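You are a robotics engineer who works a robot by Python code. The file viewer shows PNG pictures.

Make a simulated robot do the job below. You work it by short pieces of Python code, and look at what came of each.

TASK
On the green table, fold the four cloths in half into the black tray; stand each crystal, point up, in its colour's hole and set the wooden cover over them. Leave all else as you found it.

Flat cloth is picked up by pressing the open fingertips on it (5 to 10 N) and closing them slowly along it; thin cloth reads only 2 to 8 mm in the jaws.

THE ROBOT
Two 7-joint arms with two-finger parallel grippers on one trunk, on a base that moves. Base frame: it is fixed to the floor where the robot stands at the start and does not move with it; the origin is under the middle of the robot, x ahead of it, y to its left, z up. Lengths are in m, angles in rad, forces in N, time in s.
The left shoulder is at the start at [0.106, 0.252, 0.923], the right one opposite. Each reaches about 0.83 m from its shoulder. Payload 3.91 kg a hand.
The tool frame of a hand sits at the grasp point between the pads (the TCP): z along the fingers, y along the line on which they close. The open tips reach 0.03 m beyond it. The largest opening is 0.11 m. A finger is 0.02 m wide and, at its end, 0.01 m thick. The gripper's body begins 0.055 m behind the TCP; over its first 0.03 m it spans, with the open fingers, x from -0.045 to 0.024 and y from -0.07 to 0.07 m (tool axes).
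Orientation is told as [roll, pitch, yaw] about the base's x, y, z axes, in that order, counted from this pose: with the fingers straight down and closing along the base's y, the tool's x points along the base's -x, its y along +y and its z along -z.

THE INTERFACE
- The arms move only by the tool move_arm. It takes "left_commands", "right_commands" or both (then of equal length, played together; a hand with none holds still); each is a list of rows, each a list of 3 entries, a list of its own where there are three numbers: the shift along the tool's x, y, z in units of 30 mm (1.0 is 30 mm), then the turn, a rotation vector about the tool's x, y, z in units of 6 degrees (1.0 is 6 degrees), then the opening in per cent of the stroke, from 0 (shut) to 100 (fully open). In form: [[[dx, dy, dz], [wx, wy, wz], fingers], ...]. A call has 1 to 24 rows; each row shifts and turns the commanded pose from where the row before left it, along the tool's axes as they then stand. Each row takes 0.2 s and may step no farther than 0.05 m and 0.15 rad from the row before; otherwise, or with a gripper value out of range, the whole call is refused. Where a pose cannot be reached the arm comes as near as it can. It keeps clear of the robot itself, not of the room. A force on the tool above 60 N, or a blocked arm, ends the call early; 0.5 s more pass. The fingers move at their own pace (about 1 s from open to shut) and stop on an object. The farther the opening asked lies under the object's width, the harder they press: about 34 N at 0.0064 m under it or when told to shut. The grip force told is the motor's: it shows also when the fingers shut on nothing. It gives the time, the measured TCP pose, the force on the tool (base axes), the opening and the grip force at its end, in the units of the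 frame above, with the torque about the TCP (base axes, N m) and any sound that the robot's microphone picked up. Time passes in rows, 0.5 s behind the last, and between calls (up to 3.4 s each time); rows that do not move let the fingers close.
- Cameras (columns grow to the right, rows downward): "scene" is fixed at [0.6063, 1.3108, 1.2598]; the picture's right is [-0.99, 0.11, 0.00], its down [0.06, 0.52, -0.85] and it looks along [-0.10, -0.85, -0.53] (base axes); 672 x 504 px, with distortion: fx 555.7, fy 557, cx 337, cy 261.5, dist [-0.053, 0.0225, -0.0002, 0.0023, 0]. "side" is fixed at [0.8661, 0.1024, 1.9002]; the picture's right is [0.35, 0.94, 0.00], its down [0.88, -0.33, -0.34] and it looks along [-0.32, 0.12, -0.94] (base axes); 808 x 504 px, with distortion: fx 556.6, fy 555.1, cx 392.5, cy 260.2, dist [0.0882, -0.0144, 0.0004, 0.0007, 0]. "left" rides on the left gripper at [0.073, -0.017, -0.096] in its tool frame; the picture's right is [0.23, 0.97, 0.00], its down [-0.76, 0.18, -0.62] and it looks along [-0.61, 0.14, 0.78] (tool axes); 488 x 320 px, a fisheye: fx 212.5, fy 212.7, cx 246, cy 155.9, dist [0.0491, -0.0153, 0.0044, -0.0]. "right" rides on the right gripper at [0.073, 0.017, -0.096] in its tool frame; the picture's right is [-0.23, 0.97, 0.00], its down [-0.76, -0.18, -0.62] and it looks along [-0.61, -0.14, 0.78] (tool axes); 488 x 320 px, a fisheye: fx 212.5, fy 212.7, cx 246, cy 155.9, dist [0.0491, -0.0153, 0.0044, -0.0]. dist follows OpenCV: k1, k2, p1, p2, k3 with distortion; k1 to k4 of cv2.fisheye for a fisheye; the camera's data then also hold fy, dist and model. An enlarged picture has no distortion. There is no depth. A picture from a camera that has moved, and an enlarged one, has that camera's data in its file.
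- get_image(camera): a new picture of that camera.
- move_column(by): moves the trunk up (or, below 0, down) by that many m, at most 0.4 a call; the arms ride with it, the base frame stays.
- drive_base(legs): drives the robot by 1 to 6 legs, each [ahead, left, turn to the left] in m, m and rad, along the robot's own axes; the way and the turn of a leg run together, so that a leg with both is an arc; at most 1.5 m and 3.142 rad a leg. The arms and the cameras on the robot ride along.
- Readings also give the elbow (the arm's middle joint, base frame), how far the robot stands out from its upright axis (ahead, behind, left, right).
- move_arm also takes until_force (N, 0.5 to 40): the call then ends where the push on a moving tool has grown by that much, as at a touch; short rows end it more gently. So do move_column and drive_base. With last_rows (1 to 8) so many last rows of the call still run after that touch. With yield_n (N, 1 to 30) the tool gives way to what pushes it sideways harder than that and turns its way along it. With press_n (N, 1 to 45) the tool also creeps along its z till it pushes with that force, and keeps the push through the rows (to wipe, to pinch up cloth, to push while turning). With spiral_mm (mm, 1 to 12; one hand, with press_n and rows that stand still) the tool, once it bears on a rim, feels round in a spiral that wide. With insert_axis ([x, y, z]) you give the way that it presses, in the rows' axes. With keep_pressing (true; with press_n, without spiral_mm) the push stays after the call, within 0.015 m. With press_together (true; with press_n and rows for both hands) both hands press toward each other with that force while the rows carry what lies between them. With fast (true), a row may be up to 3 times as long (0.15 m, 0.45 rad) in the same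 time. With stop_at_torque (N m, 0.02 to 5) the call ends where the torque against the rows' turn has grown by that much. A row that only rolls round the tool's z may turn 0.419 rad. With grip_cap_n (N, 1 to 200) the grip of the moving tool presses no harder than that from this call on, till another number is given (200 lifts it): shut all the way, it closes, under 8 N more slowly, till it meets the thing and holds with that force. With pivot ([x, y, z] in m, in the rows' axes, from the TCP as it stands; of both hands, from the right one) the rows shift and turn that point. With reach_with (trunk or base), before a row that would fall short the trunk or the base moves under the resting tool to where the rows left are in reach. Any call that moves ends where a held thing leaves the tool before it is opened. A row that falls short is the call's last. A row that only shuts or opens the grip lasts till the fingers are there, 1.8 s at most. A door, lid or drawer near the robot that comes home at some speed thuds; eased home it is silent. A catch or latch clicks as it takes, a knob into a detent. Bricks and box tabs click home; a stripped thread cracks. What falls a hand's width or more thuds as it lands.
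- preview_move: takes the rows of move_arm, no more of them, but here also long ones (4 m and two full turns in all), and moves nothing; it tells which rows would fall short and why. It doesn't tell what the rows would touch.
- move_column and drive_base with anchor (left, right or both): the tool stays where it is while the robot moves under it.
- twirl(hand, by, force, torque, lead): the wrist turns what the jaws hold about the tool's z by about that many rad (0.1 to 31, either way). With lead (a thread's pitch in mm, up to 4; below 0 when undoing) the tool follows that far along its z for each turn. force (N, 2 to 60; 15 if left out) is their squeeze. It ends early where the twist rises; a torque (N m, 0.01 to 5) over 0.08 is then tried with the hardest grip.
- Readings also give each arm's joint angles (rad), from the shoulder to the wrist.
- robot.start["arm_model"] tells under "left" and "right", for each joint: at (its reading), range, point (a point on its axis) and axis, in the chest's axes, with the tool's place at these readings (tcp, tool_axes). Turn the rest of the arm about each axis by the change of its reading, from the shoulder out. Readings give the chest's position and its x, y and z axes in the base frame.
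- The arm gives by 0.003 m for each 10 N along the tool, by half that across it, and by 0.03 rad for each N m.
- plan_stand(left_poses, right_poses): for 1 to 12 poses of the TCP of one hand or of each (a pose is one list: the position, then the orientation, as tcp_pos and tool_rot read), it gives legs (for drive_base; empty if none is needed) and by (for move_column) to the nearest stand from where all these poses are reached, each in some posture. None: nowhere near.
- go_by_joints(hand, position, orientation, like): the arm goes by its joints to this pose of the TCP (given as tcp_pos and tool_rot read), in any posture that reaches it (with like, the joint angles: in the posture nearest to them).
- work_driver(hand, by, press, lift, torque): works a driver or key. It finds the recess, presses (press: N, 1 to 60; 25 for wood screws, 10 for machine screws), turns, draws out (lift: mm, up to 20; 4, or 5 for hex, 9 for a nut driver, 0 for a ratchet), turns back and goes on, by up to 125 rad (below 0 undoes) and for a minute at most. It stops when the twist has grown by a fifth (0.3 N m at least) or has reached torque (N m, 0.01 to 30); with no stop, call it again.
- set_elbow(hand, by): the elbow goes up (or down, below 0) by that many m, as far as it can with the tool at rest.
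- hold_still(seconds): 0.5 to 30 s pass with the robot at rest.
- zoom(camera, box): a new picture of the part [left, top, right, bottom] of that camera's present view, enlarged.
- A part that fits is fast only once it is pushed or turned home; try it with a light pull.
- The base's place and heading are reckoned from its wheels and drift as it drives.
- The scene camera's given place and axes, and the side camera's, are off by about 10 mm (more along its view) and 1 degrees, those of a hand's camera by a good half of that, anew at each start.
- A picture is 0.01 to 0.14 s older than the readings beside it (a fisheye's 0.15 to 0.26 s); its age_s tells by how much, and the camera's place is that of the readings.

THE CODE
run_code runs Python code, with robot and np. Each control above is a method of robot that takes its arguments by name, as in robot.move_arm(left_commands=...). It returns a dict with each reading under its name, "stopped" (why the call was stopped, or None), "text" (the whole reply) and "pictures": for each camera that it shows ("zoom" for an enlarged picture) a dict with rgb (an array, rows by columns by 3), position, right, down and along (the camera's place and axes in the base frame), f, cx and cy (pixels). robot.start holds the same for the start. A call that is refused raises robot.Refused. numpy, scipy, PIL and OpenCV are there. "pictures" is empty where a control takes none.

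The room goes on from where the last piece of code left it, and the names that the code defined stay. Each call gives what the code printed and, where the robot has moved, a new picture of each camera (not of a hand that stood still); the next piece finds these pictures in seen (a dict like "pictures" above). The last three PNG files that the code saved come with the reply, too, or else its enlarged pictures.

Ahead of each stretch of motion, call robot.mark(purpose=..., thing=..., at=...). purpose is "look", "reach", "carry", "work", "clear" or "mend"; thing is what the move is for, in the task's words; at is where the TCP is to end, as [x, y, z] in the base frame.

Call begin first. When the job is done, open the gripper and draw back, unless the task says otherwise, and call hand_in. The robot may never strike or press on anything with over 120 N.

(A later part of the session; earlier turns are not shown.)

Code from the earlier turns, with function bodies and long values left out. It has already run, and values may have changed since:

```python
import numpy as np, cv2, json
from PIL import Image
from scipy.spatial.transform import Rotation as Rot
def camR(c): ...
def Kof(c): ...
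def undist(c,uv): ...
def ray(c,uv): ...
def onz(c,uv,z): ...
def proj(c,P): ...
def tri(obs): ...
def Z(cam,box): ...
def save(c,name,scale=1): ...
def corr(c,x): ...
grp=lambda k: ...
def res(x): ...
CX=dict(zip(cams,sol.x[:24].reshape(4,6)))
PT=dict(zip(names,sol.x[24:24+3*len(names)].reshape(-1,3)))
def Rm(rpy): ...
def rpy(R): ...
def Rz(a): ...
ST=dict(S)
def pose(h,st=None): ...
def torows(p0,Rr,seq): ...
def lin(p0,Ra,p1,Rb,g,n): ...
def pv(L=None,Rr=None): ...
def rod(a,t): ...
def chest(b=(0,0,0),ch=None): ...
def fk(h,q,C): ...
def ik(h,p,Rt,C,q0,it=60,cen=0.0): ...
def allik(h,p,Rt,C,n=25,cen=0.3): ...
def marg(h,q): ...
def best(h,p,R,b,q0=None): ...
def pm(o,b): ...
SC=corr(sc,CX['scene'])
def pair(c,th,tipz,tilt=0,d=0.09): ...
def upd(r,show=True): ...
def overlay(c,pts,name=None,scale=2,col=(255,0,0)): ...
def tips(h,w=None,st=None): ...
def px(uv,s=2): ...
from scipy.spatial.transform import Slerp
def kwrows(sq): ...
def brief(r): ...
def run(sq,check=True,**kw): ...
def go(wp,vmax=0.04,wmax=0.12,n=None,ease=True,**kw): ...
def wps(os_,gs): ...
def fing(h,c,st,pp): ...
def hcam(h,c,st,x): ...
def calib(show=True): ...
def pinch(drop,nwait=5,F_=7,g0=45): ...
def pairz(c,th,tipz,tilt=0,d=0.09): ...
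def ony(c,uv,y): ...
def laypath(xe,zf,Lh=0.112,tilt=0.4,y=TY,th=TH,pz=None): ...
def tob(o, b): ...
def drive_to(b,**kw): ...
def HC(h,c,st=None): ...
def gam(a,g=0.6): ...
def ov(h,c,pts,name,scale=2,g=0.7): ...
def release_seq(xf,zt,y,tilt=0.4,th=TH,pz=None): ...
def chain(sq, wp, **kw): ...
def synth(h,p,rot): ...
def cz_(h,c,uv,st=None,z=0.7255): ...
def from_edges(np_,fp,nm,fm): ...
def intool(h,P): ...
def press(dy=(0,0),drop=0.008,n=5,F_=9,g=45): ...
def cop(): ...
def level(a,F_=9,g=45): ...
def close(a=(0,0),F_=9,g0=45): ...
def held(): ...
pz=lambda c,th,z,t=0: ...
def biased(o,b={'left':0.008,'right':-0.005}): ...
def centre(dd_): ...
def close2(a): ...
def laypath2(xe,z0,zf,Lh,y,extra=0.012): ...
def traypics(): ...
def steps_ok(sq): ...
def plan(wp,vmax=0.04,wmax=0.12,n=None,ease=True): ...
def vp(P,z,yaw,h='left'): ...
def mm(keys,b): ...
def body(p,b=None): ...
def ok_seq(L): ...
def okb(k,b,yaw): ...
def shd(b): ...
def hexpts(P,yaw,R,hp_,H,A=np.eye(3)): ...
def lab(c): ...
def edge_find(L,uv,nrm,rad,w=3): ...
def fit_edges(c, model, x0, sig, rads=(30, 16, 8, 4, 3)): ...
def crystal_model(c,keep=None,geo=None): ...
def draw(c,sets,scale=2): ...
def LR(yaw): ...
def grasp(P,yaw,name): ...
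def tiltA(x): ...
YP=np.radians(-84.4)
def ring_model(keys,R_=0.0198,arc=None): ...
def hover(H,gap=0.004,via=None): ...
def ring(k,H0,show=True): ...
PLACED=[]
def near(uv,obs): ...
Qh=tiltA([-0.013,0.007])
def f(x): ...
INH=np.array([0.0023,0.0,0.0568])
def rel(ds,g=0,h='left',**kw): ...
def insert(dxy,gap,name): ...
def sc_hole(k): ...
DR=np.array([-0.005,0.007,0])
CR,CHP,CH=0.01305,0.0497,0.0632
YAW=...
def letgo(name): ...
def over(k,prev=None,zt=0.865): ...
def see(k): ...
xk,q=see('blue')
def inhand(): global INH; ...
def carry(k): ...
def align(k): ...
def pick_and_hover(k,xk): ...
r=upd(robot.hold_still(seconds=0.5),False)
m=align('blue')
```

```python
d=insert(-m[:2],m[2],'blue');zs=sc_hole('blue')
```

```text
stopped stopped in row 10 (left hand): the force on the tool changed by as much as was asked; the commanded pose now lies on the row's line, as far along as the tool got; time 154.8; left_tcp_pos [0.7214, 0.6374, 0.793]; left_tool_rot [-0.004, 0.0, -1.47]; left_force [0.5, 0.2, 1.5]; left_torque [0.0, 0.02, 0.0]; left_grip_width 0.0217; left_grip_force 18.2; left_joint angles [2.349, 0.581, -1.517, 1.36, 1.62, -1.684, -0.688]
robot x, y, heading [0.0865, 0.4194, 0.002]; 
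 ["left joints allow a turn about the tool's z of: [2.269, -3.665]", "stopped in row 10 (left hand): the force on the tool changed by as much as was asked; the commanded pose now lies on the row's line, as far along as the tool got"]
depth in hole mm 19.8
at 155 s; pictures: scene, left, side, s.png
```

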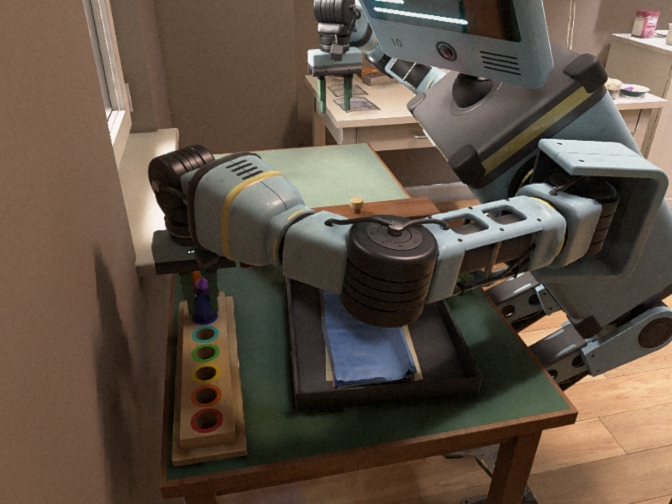

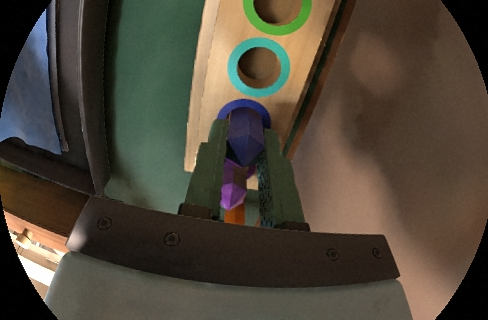

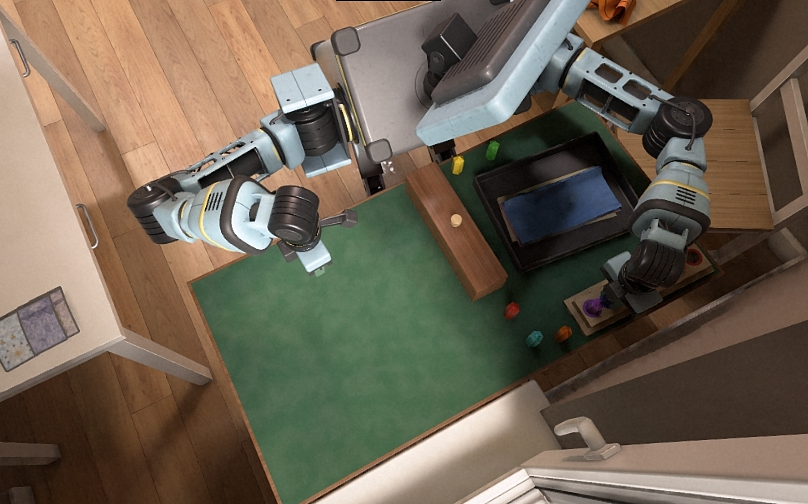

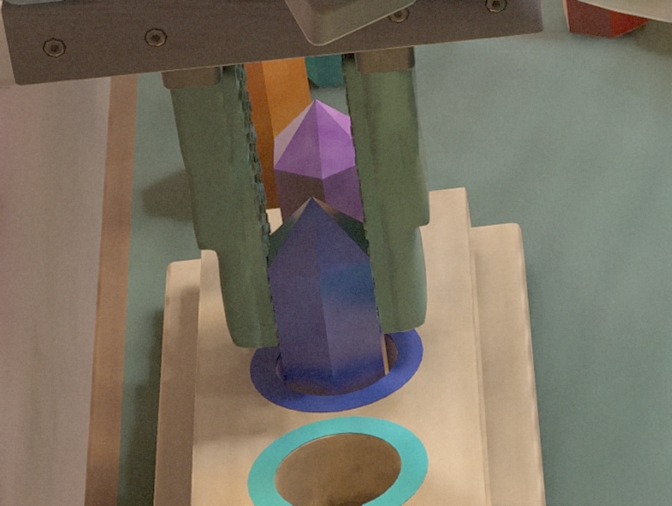

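```python
PLACED.append('blue');DRH=np.array([-0.0058,0.009,0])
def gos(wp,still=1,**kw):
    sq=plan(wp,**kw)
    for h in sq: sq[h]+= [sq[h][-1]]*still
    return run(sq)
def over(k,prev=None,zt=0.865):
    t=np.r_[(PT['c_'+k]+DR)[:2],0.835];R=LR(YAW[k]-np.pi/2)
    sq=letgo(prev);p,Rp=sq['left'][-1][:2];d=t-p;d[2]=0;n=np.linalg.norm(d);u=d/n
    run(sq)
    robot.mark(purpose='reach',thing=k+' crystal',at=t.tolist())
    Rm_=Slerp([0,1],Rot.from_matrix([Rp,R]))([0.15,0.85]).as_matrix()
    return gos({'left':[(np.r_[(p+u*0.03)[:2],zt],Rm_[0],38),(np.r_[(t-u*0.04)[:2],zt],Rm_[1],38),(t,R,38)]},vmax=0.04)
def carry(k,zt=0.878):
    p0,Rp=pose('left');R=LR(YP);t=np.r_[(PT['h_'+k]+DRH)[:2],0.7567+0.0055]-R@INH;d=t-p0;d[2]=0;u=d/np.linalg.norm(d)
    robot.mark(purpose='carry',thing=k+' crystal',at=[t[0],t[1],0.794])
    return gos({'left':[(p0+[0,0,0.035],Rp,0),(np.r_[(p0+u*0.012)[:2],zt-0.018],Rp,0),(np.r_[(p0+u*0.055)[:2],zt],Rp,0),(np.r_[(t-u*0.025)[:2],zt-0.003],R,0),(t+[0,0,0.025],R,0),(t+[0,0,0.008],R,0),(t,R,0)]},still=2,vmax=0.036)
def fetch(k,prev):
    over(k,prev);xk,q=see(k);save(Image.open('l.png').__array__(),'see.png')
    assert q>0.6 and np.linalg.norm(xk[:2]-(PT['c_'+k]+DR)[:2])<0.005
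    return pick_and_hover(k,xk)
m=fetch('teal','blue')
```

```text
time 156.4; left_tcp_pos [0.7207, 0.6374, 0.8394]; left_tool_rot [-0.002, -0.002, -1.477]; left_force [-0.1, 0.1, 1.0]; left_torque [-0.03, -0.01, 0.01]; left_grip_width 0.0428; left_grip_force 0.1; left_joint angles [2.41, 0.564, -1.473, 1.323, 1.649, -1.768, -0.703]
robot x, y, heading [0.0865, 0.4194, 0.002]; 
 ["left joints allow a turn about the tool's z of: [2.269, -3.665]"]
time 158.2; left_tcp_pos [0.7419, 0.4561, 0.8343]; left_tool_rot [-0.009, -0.002, -2.014]; left_force [-0.2, 0.2, 1.1]; left_torque [-0.04, -0.03, 0.01]; left_grip_width 0.0428; left_grip_force 0.1; left_joint angles [2.402, 0.058, -1.47, 0.897, 1.614, -1.747, -1.164]
robot x, y, heading [0.0865, 0.4195, 0.002]; 
 ["left joints allow a turn about the tool's z of: [1.745, -4.189]"]
teal [ 0.7413  0.4539  0.7222 -0.4327 -0.0078  0.012 ] fit 1.0 vs expected [ 0.5 -2.7] yaw deg [-24.7938 -25.6155]
Traceback (most recent call last):
  File "code69", line 22, in <module>
    m=fetch('teal','blue')
  File "code69", line 19, in fetch
    over(k,prev);xk,q=see(k);save(Image.open('l.png').__array__(),'see.png')
                                  ^^^^^^^^^^^^^^^^^^^^^^^^^^^^^
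AttributeError: 'PngImageFile' object has no attribute '__array__'
at 158 s; pictures: scene, left, side, l.png
```

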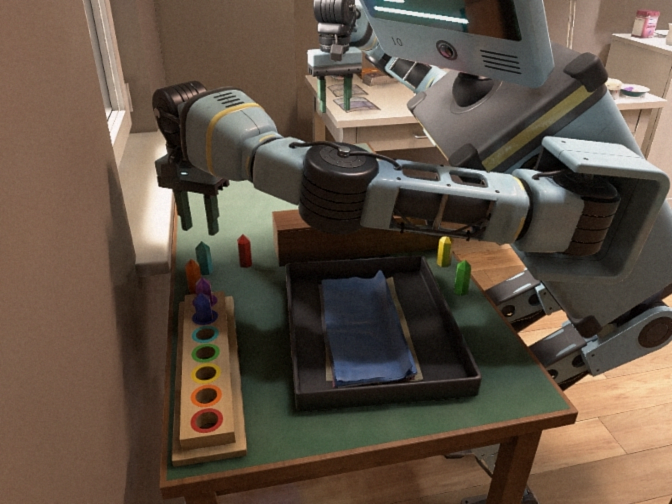

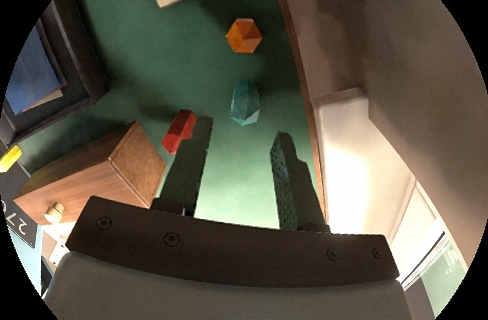

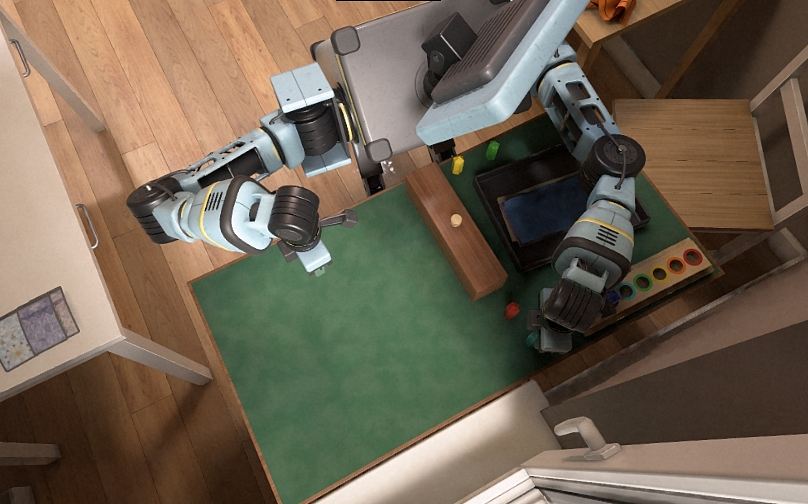

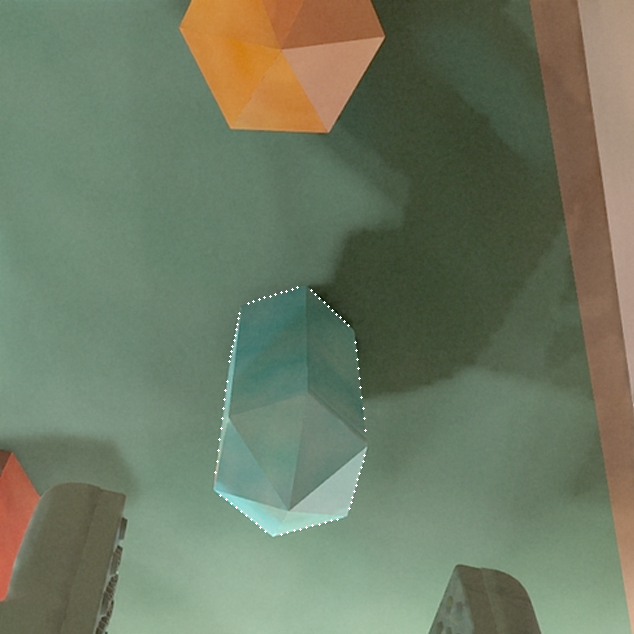

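```python
def fetch(k,prev):
    over(k,prev);xk,q=see(k);save(np.array(Image.open('l.png')),'see.png')
    assert q>0.6 and np.linalg.norm(xk[:2]-(PT['c_'+k]+DR)[:2])<0.005
    return pick_and_hover(k,xk)
xk,q=see('teal');m=pick_and_hover('teal',xk)
```

```text
teal [ 0.7413  0.4539  0.7222 -0.4321 -0.0078  0.012 ] fit 1.0 vs expected [ 0.5 -2.7] yaw deg [-24.7553 -25.6155]
time 160.4; left_tcp_pos [0.7414, 0.4544, 0.7794]; left_tool_rot [-0.002, 0.0, -2.006]; left_force [-0.2, 0.0, 0.8]; left_torque [0.0, -0.06, 0.01]; left_grip_width 0.0217; left_grip_force 19.4; left_joint angles [2.337, 0.087, -1.531, 0.97, 1.6, -1.648, -1.119]
robot x, y, heading [0.0865, 0.4194, 0.002]; 
 ["left joints allow a turn about the tool's z of: [1.745, -4.014]"]
in hand [ 0.0026 -0.0001  0.0566] [-0.0035  0.0014  0.0154] 0.8333333333333334
time 163.3; left_tcp_pos [0.7176, 0.6774, 0.8195]; left_tool_rot [-0.007, 0.005, -1.469]; left_force [-0.4, 0.2, 0.5]; left_torque [-0.03, -0.06, 0.0]; left_grip_width 0.0217; left_grip_force 19.4; left_joint angles [2.379, 0.654, -1.485, 1.361, 1.628, -1.747, -0.754]
robot x, y, heading [0.0865, 0.4194, 0.002]; 
 ["left joints allow a turn about the tool's z of: [2.094, -3.665]"]
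hole [0.7158 0.6807 0.7578] fit 1.0 bottom [0.7169 0.6802 0.7629] diff mm [-1.06  0.49 -5.11]
offset mm: hand [ 1.02 -0.56  5.11] scene [ 1.07 -0.57  6.98] (1.0, 0.94) both [0.67 0.88 8.11]
at 163 s; pictures: scene, left, side, g.png, l.png
```

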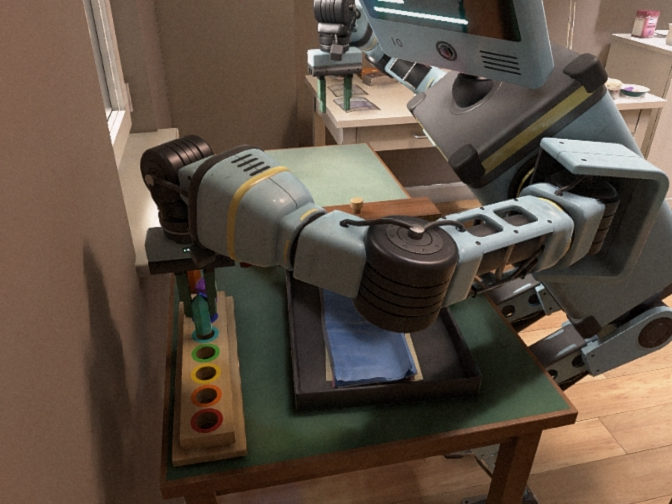

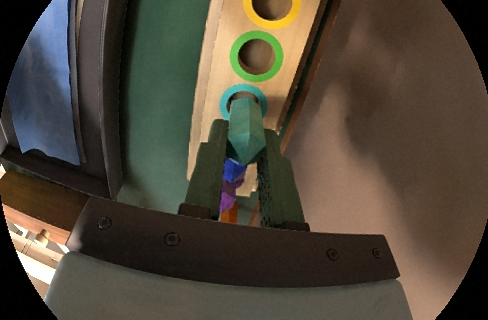

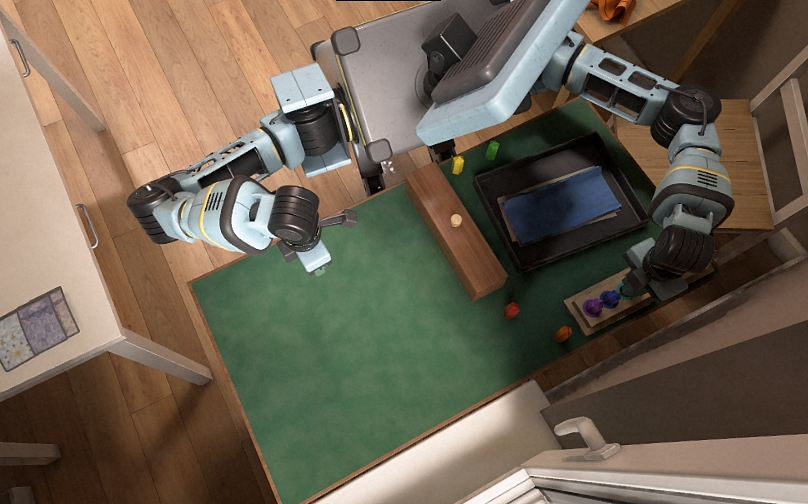

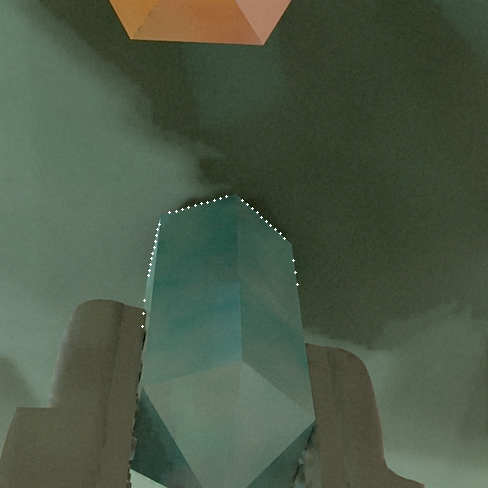

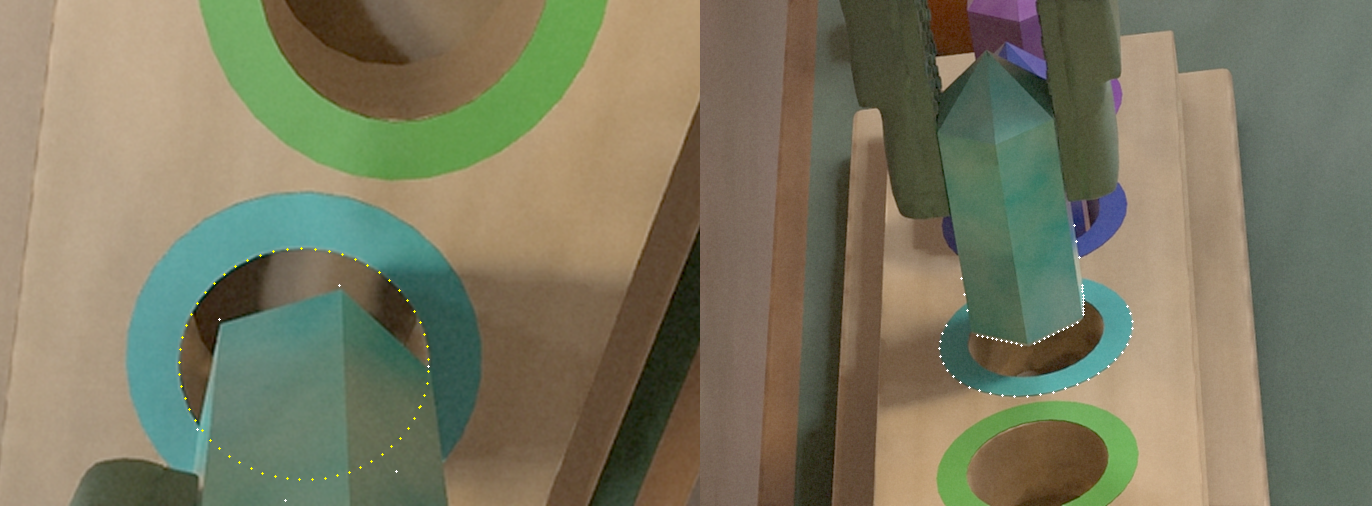

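```python
order=['purple','blue','teal','green','yellow','orange','red']
Hs=np.array([PT['h_'+k] for k in order]);co=np.polyfit(np.arange(7),Hs,1);print('spacing',np.linalg.norm(co[0][:2]))
for i,k in enumerate(order): PT['h_'+k]=np.r_[(co[0]*i+co[1])[:2],0.7548]
def refit():
    global INH
    c_=HC('left',Z('left',[215,70,280,135]));p,R=pose('left');zb=INH[2]
    geo=lambda x:hexpts(p+R@np.array([x[0],x[1],zb]),np.arctan2(R[1,1],R[0,1])+x[2],CR,CHP,CH,tiltA([0,0.012]))
    x,q,E,M=fit_edges(c_,crystal_model(c_,keep=lambda P:P[:,2]<p[2]-zb+0.006,geo=geo),[INH[0],INH[1],0],[0.001,0.0005,0.02],rads=(12,8,4,3))
    INH=np.array([x[0],x[1],zb]);print('refit',INH,x[2],q)
def pick_and_hover(k,xk):
    grasp(xk[:2]+[0.0003,0],xk[3]-np.pi/2,k);a=inhand();save(a,'g.png')
    assert 0.019<ST['left_grip_width']<0.0235
    carry(k);refit();return align(k)
refit();m=align('teal')
```

```text
spacing 0.04160517907596651
refit [0.0022 0.0002 0.0566] -0.0021962873443670096 1.0
hole [0.7159 0.6805 0.7573] fit 1.0 bottom [0.7172 0.6798 0.7629] diff mm [-1.33  0.65 -5.63]
offset mm: hand [ 1.29 -0.72  5.63] scene [ 1.1  -0.74  6.86] (1.0, 0.95) both [0.95 0.22 7.62]
at 163 s; pictures: l.png
```

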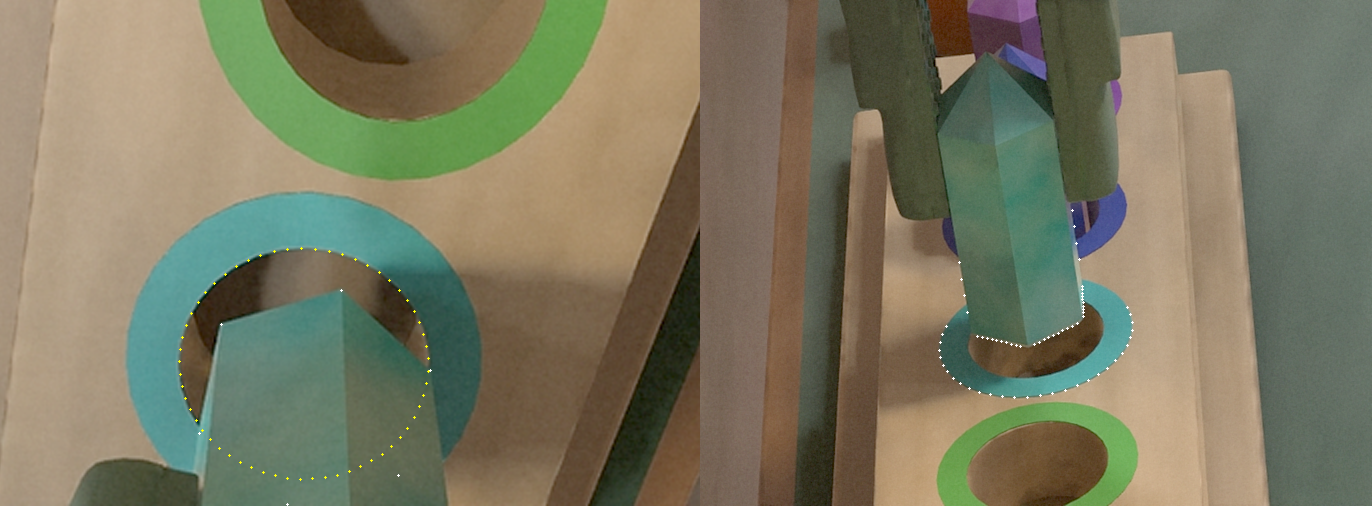

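```python
d=insert([-0.001,0.0],0.0072,'teal');zs=sc_hole('teal')
```

```text
stopped stopped in row 11 (left hand): the force on the tool changed by as much as was asked; the commanded pose now lies on the row's line, as far along as the tool got; time 166.1; left_tcp_pos [0.7168, 0.6781, 0.7925]; left_tool_rot [-0.007, 0.005, -1.469]; left_force [0.3, -0.2, 1.4]; left_torque [0.02, 0.05, 0.01]; left_grip_width 0.0217; left_grip_force 18.9; left_joint angles [2.347, 0.668, -1.513, 1.388, 1.614, -1.695, -0.747]
robot x, y, heading [0.0865, 0.4194, 0.002]; 
 ["left joints allow a turn about the tool's z of: [2.269, -3.665]", "stopped in row 11 (left hand): the force on the tool changed by as much as was asked; the commanded pose now lies on the row's line, as far along as the tool got"]
depth in hole mm 19.8
at 166 s; pictures: scene, left, side, s.png
```

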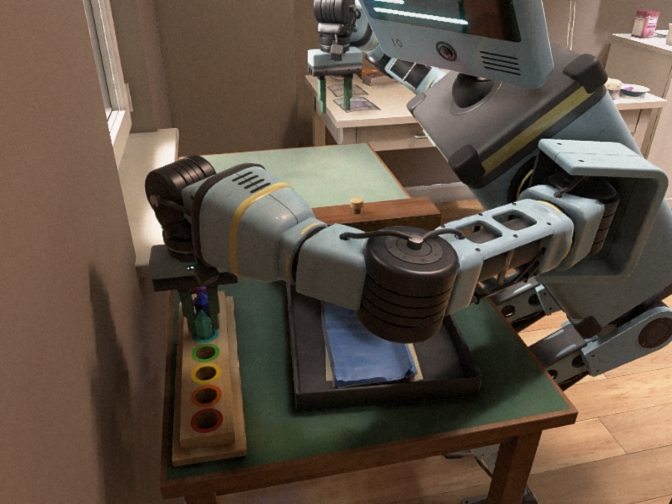

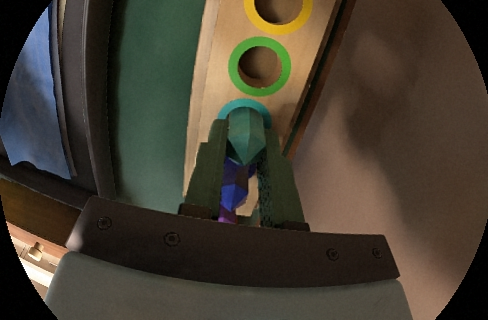

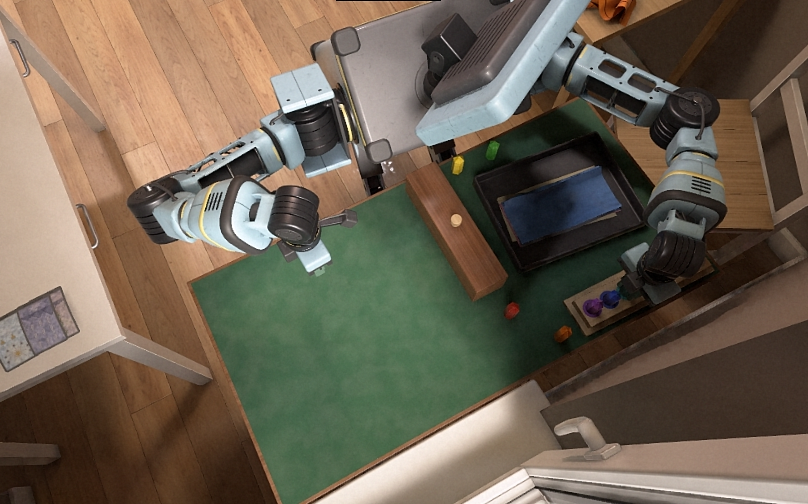

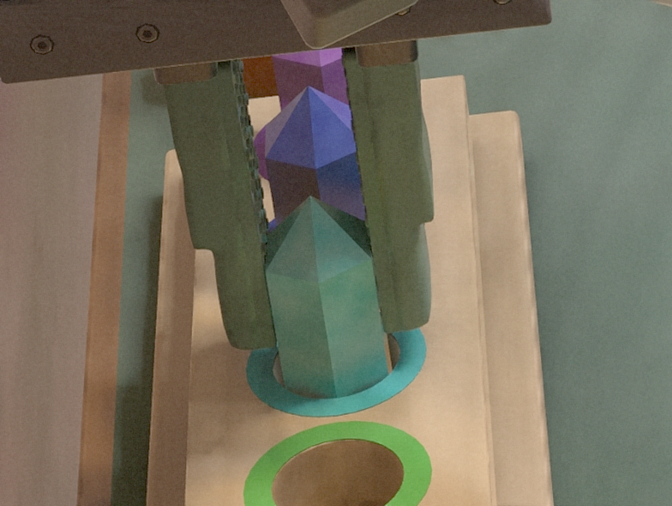

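```python
PLACED.append('teal');DRH=np.array([-0.0075,0.0095,0])
m=fetch('orange','teal')
```

```text
time 167.5; left_tcp_pos [0.7165, 0.6771, 0.839]; left_tool_rot [0.0, 0.003, -1.469]; left_force [-0.3, 0.0, 1.0]; left_torque [0.0, -0.04, 0.01]; left_grip_width 0.0418; left_grip_force 0.1; left_joint angles [2.41, 0.651, -1.473, 1.356, 1.641, -1.777, -0.752]
robot x, y, heading [0.0865, 0.4194, 0.002]; 
 ["left joints allow a turn about the tool's z of: [2.094, -3.665]"]
time 169.4; left_tcp_pos [0.7527, 0.5158, 0.8342]; left_tool_rot [-0.005, 0.002, -1.278]; left_force [0.0, 0.0, 1.3]; left_torque [-0.01, 0.0, 0.01]; left_grip_width 0.0418; left_grip_force 0.1; left_joint angles [2.4, 0.197, -1.475, 0.977, 1.616, -1.749, -0.487]
robot x, y, heading [0.0865, 0.4194, 0.002]; 
 ["left joints allow a turn about the tool's z of: [2.443, -3.491]"]
orange [ 0.7544  0.5162  0.7244  0.2761 -0.0076  0.0037] fit 1.0 vs expected [1.3 1.1] yaw deg [15.8171 16.7855]
time 171.7; left_tcp_pos [0.7546, 0.5157, 0.779]; left_tool_rot [-0.005, 0.003, -1.295]; left_force [0.0, 0.2, 1.4]; left_torque [-0.01, -0.03, 0.02]; left_grip_width 0.0217; left_grip_force 19.1; left_joint angles [2.309, 0.213, -1.489, 1.016, 1.56, -1.676, -0.492]
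robot x, y, heading [0.0865, 0.4194, 0.002]; 
 ["left joints allow a turn about the tool's z of: [2.443, -3.491]"]
in hand [0.0006 0.0001 0.0562] [-0.0044 -0.001   0.0216] 0.9444444444444444
time 174.8; left_tcp_pos [0.7036, 0.8049, 0.8175]; left_tool_rot [-0.009, -0.004, -1.471]; left_force [0.0, 0.0, 0.4]; left_torque [-0.01, -0.01, 0.01]; left_grip_width 0.0217; left_grip_force 19.7; left_joint angles [2.37, 0.89, -1.471, 1.349, 1.602, -1.765, -1.007]
robot x, y, heading [0.0865, 0.4194, 0.002]; 
 ["left joints allow a turn about the tool's z of: [1.92, -4.014]"]
refit [0.0005 0.0002 0.0562] -0.005339324687013426 1.0
hole [0.7077 0.7999 0.7517] fit 0.3076923076923077 bottom [0.7032 0.8052 0.7613] diff mm [ 4.44 -5.25 -9.56]
offset mm: hand [-4.51  5.12  9.6 ] scene [-3.49  5.13  9.14] (1.0, 0.61) both [-3.88  4.68  8.68]
at 175 s; pictures: scene, left, side, see.png, g.png, l.png
```

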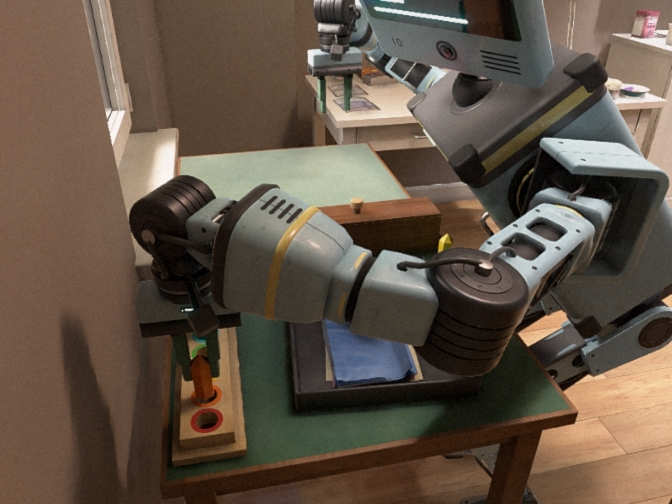

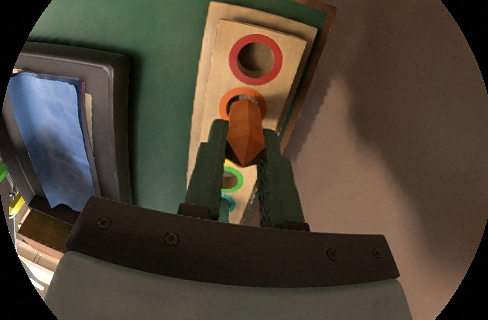

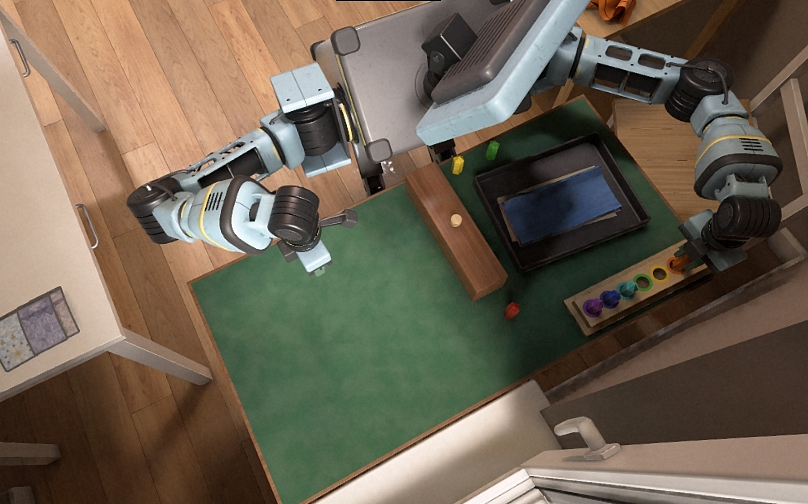

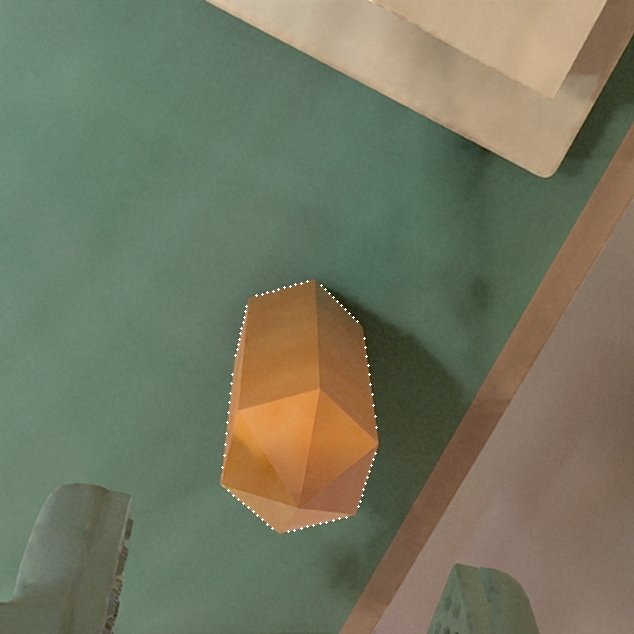

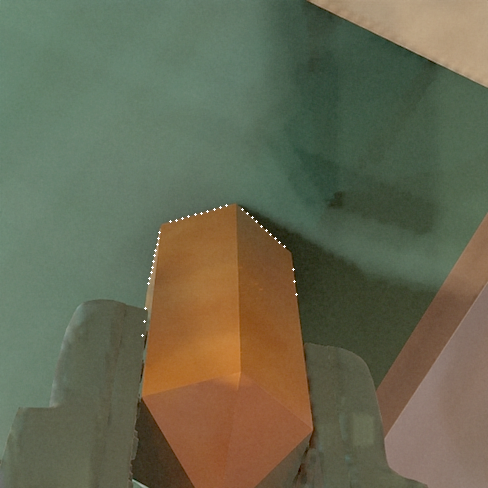

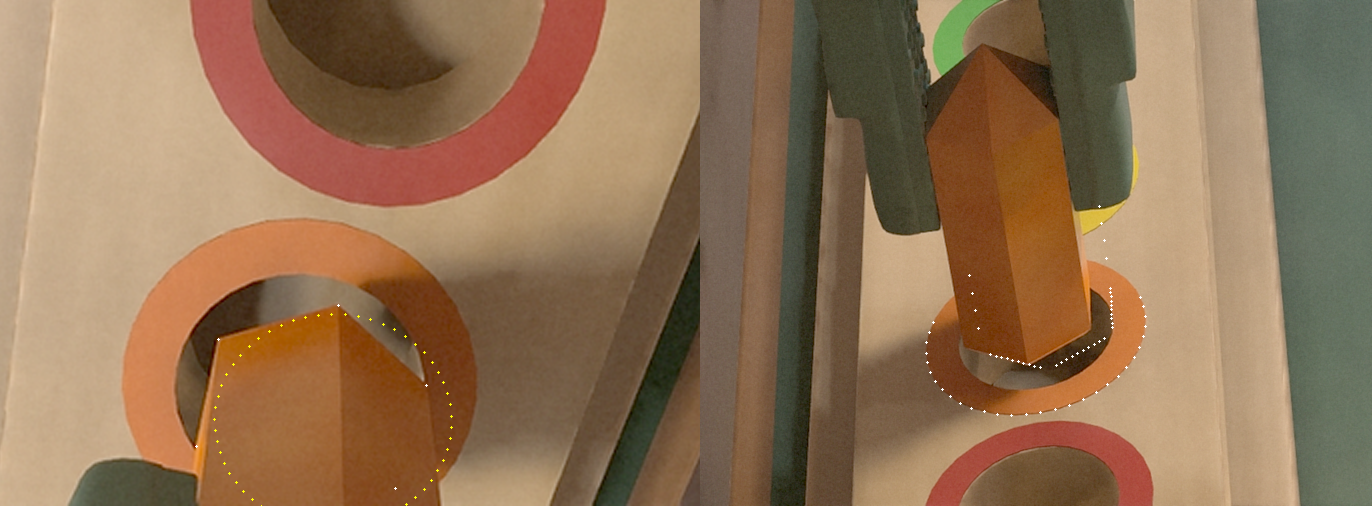

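```python
def ring(k,H0,show=True):
    i=order.index(k);c_=HC('left',Z('left',[195,15,305,125]))
    ks=['h_'+k]+['h_'+o for o in order[i+1:i+3] if o not in PLACED and order[i+1] not in PLACED]
    best_=None
    for dx,dy in((0,0),(-2.5,0),(2.5,0),(0,-2.5),(0,2.5),(-2.5,-2.5),(-2.5,2.5),(2.5,2.5),(2.5,-2.5),(-5,0),(0,-5),(5,0),(0,5)):
        x,q,E,M=fit_edges(c_,ring_model(ks,arc=lambda a:np.sin(a-0.1)>-0.3),np.r_[H0[0]+dx/1e3,H0[1]+dy/1e3,H0[2],-0.013,0.007,0,0.0196],[.003,.003,.002,.005,.005,.01,.00003],rads=(12,7,4,3))
        sc_=q*len(E)
        if best_ is None or sc_>best_[0]: best_=(sc_,x,q)
        if q>0.97 and len(E)>20: break
    _,x,q=best_;p,R=pose('left');b=p+R@INH;print('hole',x,'fit',q,'diff mm',np.round((x[:3]-b)*1000,2))
    return x[:3],c_
m=align('orange')
```

```text
hole [ 0.702   0.8049  0.7563 -0.0164  0.006  -0.0016  0.0196] fit 1.0 diff mm [-1.2  -0.23 -4.96]
offset mm: hand [1.17 0.17 4.97] scene [0.93 0.14 5.54] (1.0, 0.79) both [0.9  0.74 6.13]
at 175 s; pictures: l.png
```

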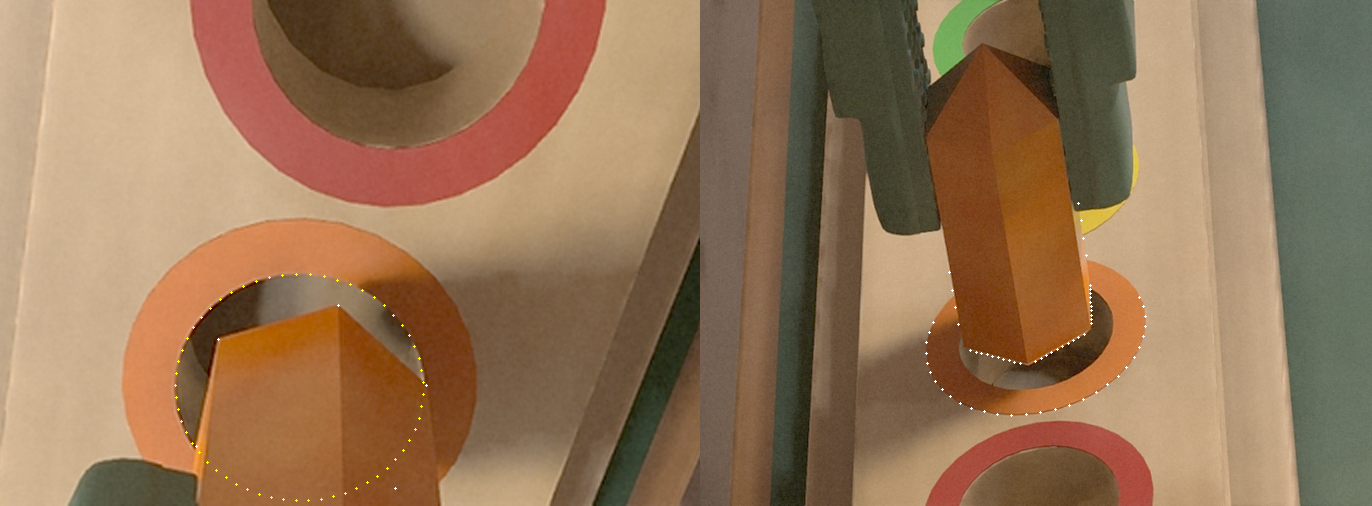

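```python
d=insert([-0.001,-0.0006],0.0059,'orange');assert d>0.0175
PLACED.append('orange');DRH=np.array([-0.009,0.0095,0])
m=fetch('red','orange')
```

```text
stopped stopped in row 10 (left hand): the force on the tool changed by as much as was asked; the commanded pose now lies on the row's line, as far along as the tool got; time 177.5; left_tcp_pos [0.7028, 0.8038, 0.7923]; left_tool_rot [-0.007, -0.004, -1.471]; left_force [0.1, 0.2, 1.6]; left_torque [0.0, -0.03, 0.0]; left_grip_width 0.0217; left_grip_force 19.2; left_joint angles [2.32, 0.902, -1.47, 1.374, 1.581, -1.721, -0.998]
robot x, y, heading [0.0865, 0.4194, 0.002]; 
 ["left joints allow a turn about the tool's z of: [1.92, -4.014]", "stopped in row 10 (left hand): the force on the tool changed by as much as was asked; the commanded pose now lies on the row's line, as far along as the tool got"]
depth in hole mm 19.3
time 178.9; left_tcp_pos [0.7027, 0.8036, 0.8382]; left_tool_rot [-0.009, -0.004, -1.473]; left_force [-0.1, 0.2, 1.1]; left_torque [-0.03, 0.0, 0.01]; left_grip_width 0.0418; left_grip_force 0.2; left_joint angles [2.386, 0.88, -1.431, 1.333, 1.599, -1.817, -1.009]
robot x, y, heading [0.0865, 0.4194, 0.002]; 
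 ["left joints allow a turn about the tool's z of: [1.92, -4.014]"]
time 181.7; left_tcp_pos [0.6686, 0.4386, 0.8347]; left_tool_rot [-0.003, 0.0, -1.409]; left_force [-0.1, 0.3, 1.0]; left_torque [-0.06, 0.01, 0.01]; left_grip_width 0.0418; left_grip_force 0.0; left_joint angles [2.386, 0.178, -1.436, 1.319, 1.651, -1.751, -0.251]
robot x, y, heading [0.0865, 0.4194, 0.002]; 
 ["left joints allow a turn about the tool's z of: [2.618, -3.316]"]
red [0.6699 0.435  0.7199 0.1724 0.0023 0.0098] fit 0.9375 vs expected [ 0.1 -3.6] yaw deg [9.8802 9.2212]
time 184.0; left_tcp_pos [0.6701, 0.4353, 0.7796]; left_tool_rot [-0.002, 0.002, -1.401]; left_force [-0.3, 0.2, 1.1]; left_torque [-0.04, -0.04, 0.01]; left_grip_width 0.022; left_grip_force 18.8; left_joint angles [2.318, 0.183, -1.497, 1.349, 1.602, -1.663, -0.232]
robot x, y, heading [0.0865, 0.4194, 0.002]; 
 ["left joints allow a turn about the tool's z of: [2.618, -3.142]"]
in hand [0.0036 0.0001 0.0568] [-0.0027  0.      0.0108] 0.9444444444444444
time 187.9; left_tcp_pos [0.6986, 0.8432, 0.8176]; left_tool_rot [-0.005, 0.0, -1.469]; left_force [-0.5, 0.1, 0.1]; left_torque [-0.02, -0.06, 0.01]; left_grip_width 0.0217; left_grip_force 18.2; left_joint angles [2.412, 0.948, -1.534, 1.318, 1.616, -1.745, -1.094]
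robot x, y, heading [0.0865, 0.4194, 0.002]; 
 ["left joints allow a turn about the tool's z of: [1.745, -4.014]"]
refit [0.0036 0.0001 0.0568] -0.005623669867631564 1.0
hole [ 0.6974  0.8468  0.7567 -0.0141  0.0058  0.0001  0.0196] fit 1.0 diff mm [-0.7   0.07 -4.07]
offset mm: hand [ 0.67 -0.13  4.07] scene [ 0.35 -0.16  4.8 ] (1.0, 1.0) both [0.31 0.59 5.6 ]
at 188 s; pictures: scene, left, side, see.png, g.png, l.png
```

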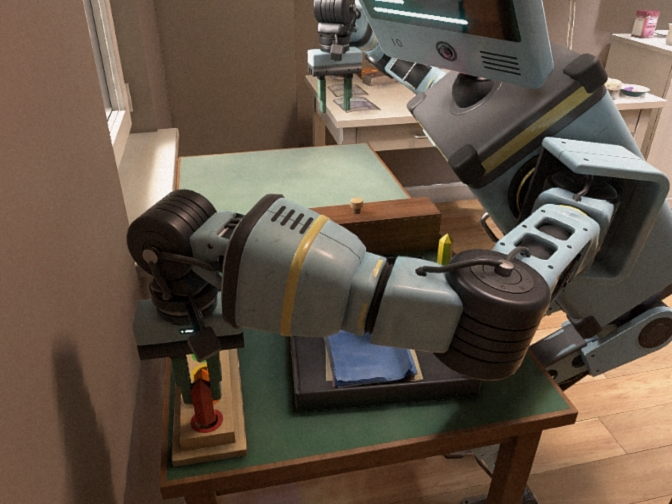

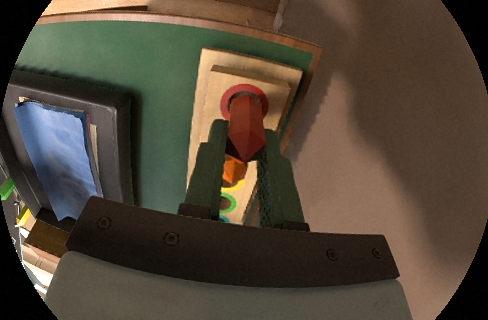

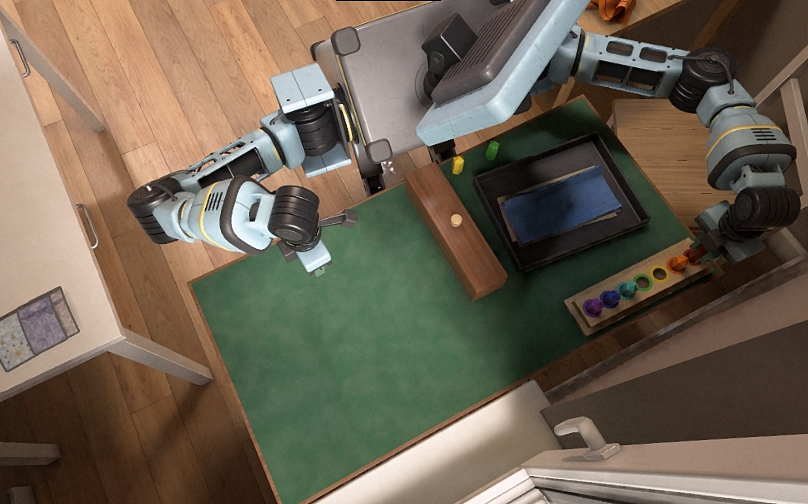

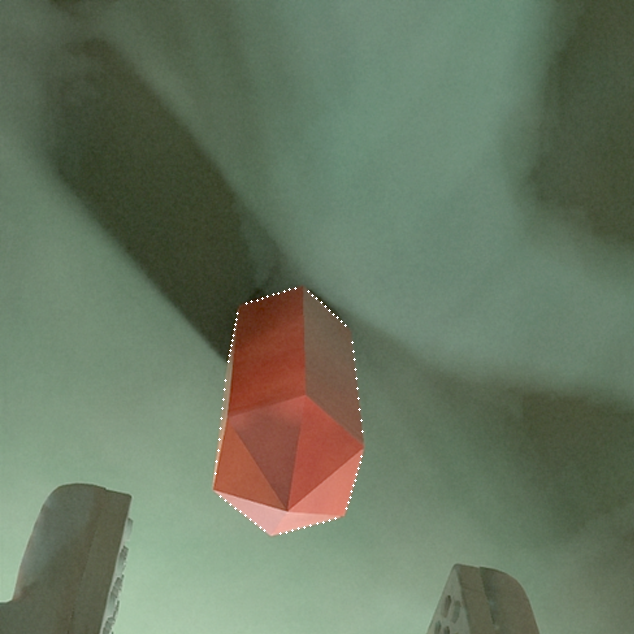

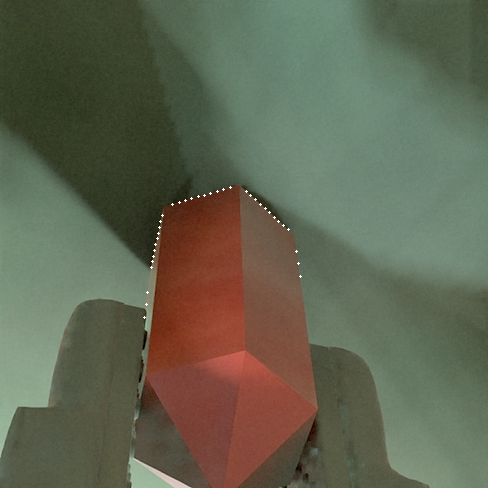

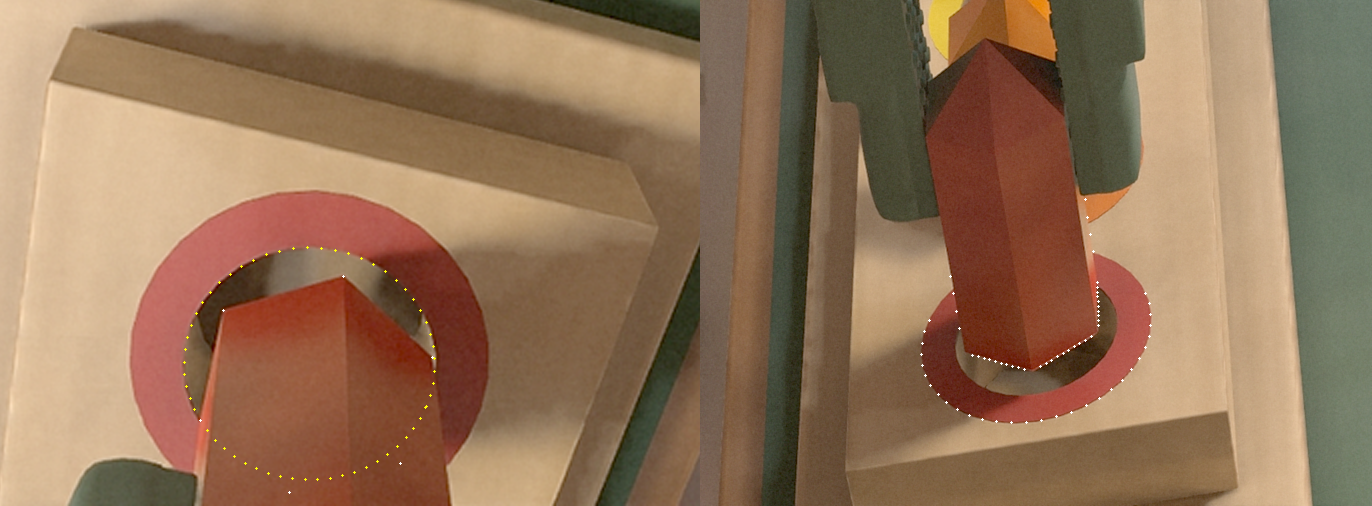

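```python
d=insert([-0.0004,-0.0003],0.005,'red');zs=sc_hole('red')
DR=np.array([-0.008,0.006,0])
def trial(b):
    out=[];p,R=pose('left');pre=[(p+[0,0,0.07],R,40)]
    for k in('green','yellow'):
        L=list(pre)
        for key,yw,zs_ in(('c_'+k,YAW[k]-np.pi/2,(0.865,0.835,0.7795,0.85)),('h_'+k,YP,(0.878,0.818,0.79,0.865))):
            for z in zs_:
                q=tob(vp(PT[key]+DR,z,yw),b)['left'];L+=lin(L[-1][0],L[-1][1],q[0],q[1],40,3 if z==zs_[0] else 1)
        t=robot.preview_move(left_commands=torows(p,R,L))['text'];out.append(t[:110])
    return out
for b in((-0.04,0.53,-0.2),(-0.048,0.53,-0.2),(-0.048,0.53,-0.18),(-0.035,0.53,-0.2),(-0.04,0.52,-0.2)): print(b,trial(b))
```

```text
stopped stopped in row 10 (left hand): the force on the tool changed by as much as was asked; the commanded pose now lies on the row's line, as far along as the tool got; time 190.5; left_tcp_pos [0.6976, 0.8419, 0.7936]; left_tool_rot [-0.005, 0.0, -1.469]; left_force [0.3, 0.6, 1.2]; left_torque [-0.09, 0.02, 0.02]; left_grip_width 0.0217; left_grip_force 18.4; left_joint angles [2.363, 0.96, -1.531, 1.344, 1.6, -1.702, -1.082]
robot x, y, heading [0.0865, 0.4194, 0.002]; 
 ["left joints allow a turn about the tool's z of: [1.92, -4.014]", "stopped in row 10 (left hand): the force on the tool changed by as much as was asked; the commanded pose now lies on the row's line, as far along as the tool got"]
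depth in hole mm 19.0
(-0.04, 0.53, -0.2) ['every row is in reach', 'every row is in reach']
(-0.048, 0.53, -0.2) ['every row is in reach', 'every row is in reach']
(-0.048, 0.53, -0.18) ['every row is in reach', 'every row is in reach']
(-0.035, 0.53, -0.2) ['every row is in reach', 'every row is in reach']
(-0.04, 0.52, -0.2) ['every row is in reach', 'every row is in reach']
at 191 s; pictures: scene, left, side, s.png
```

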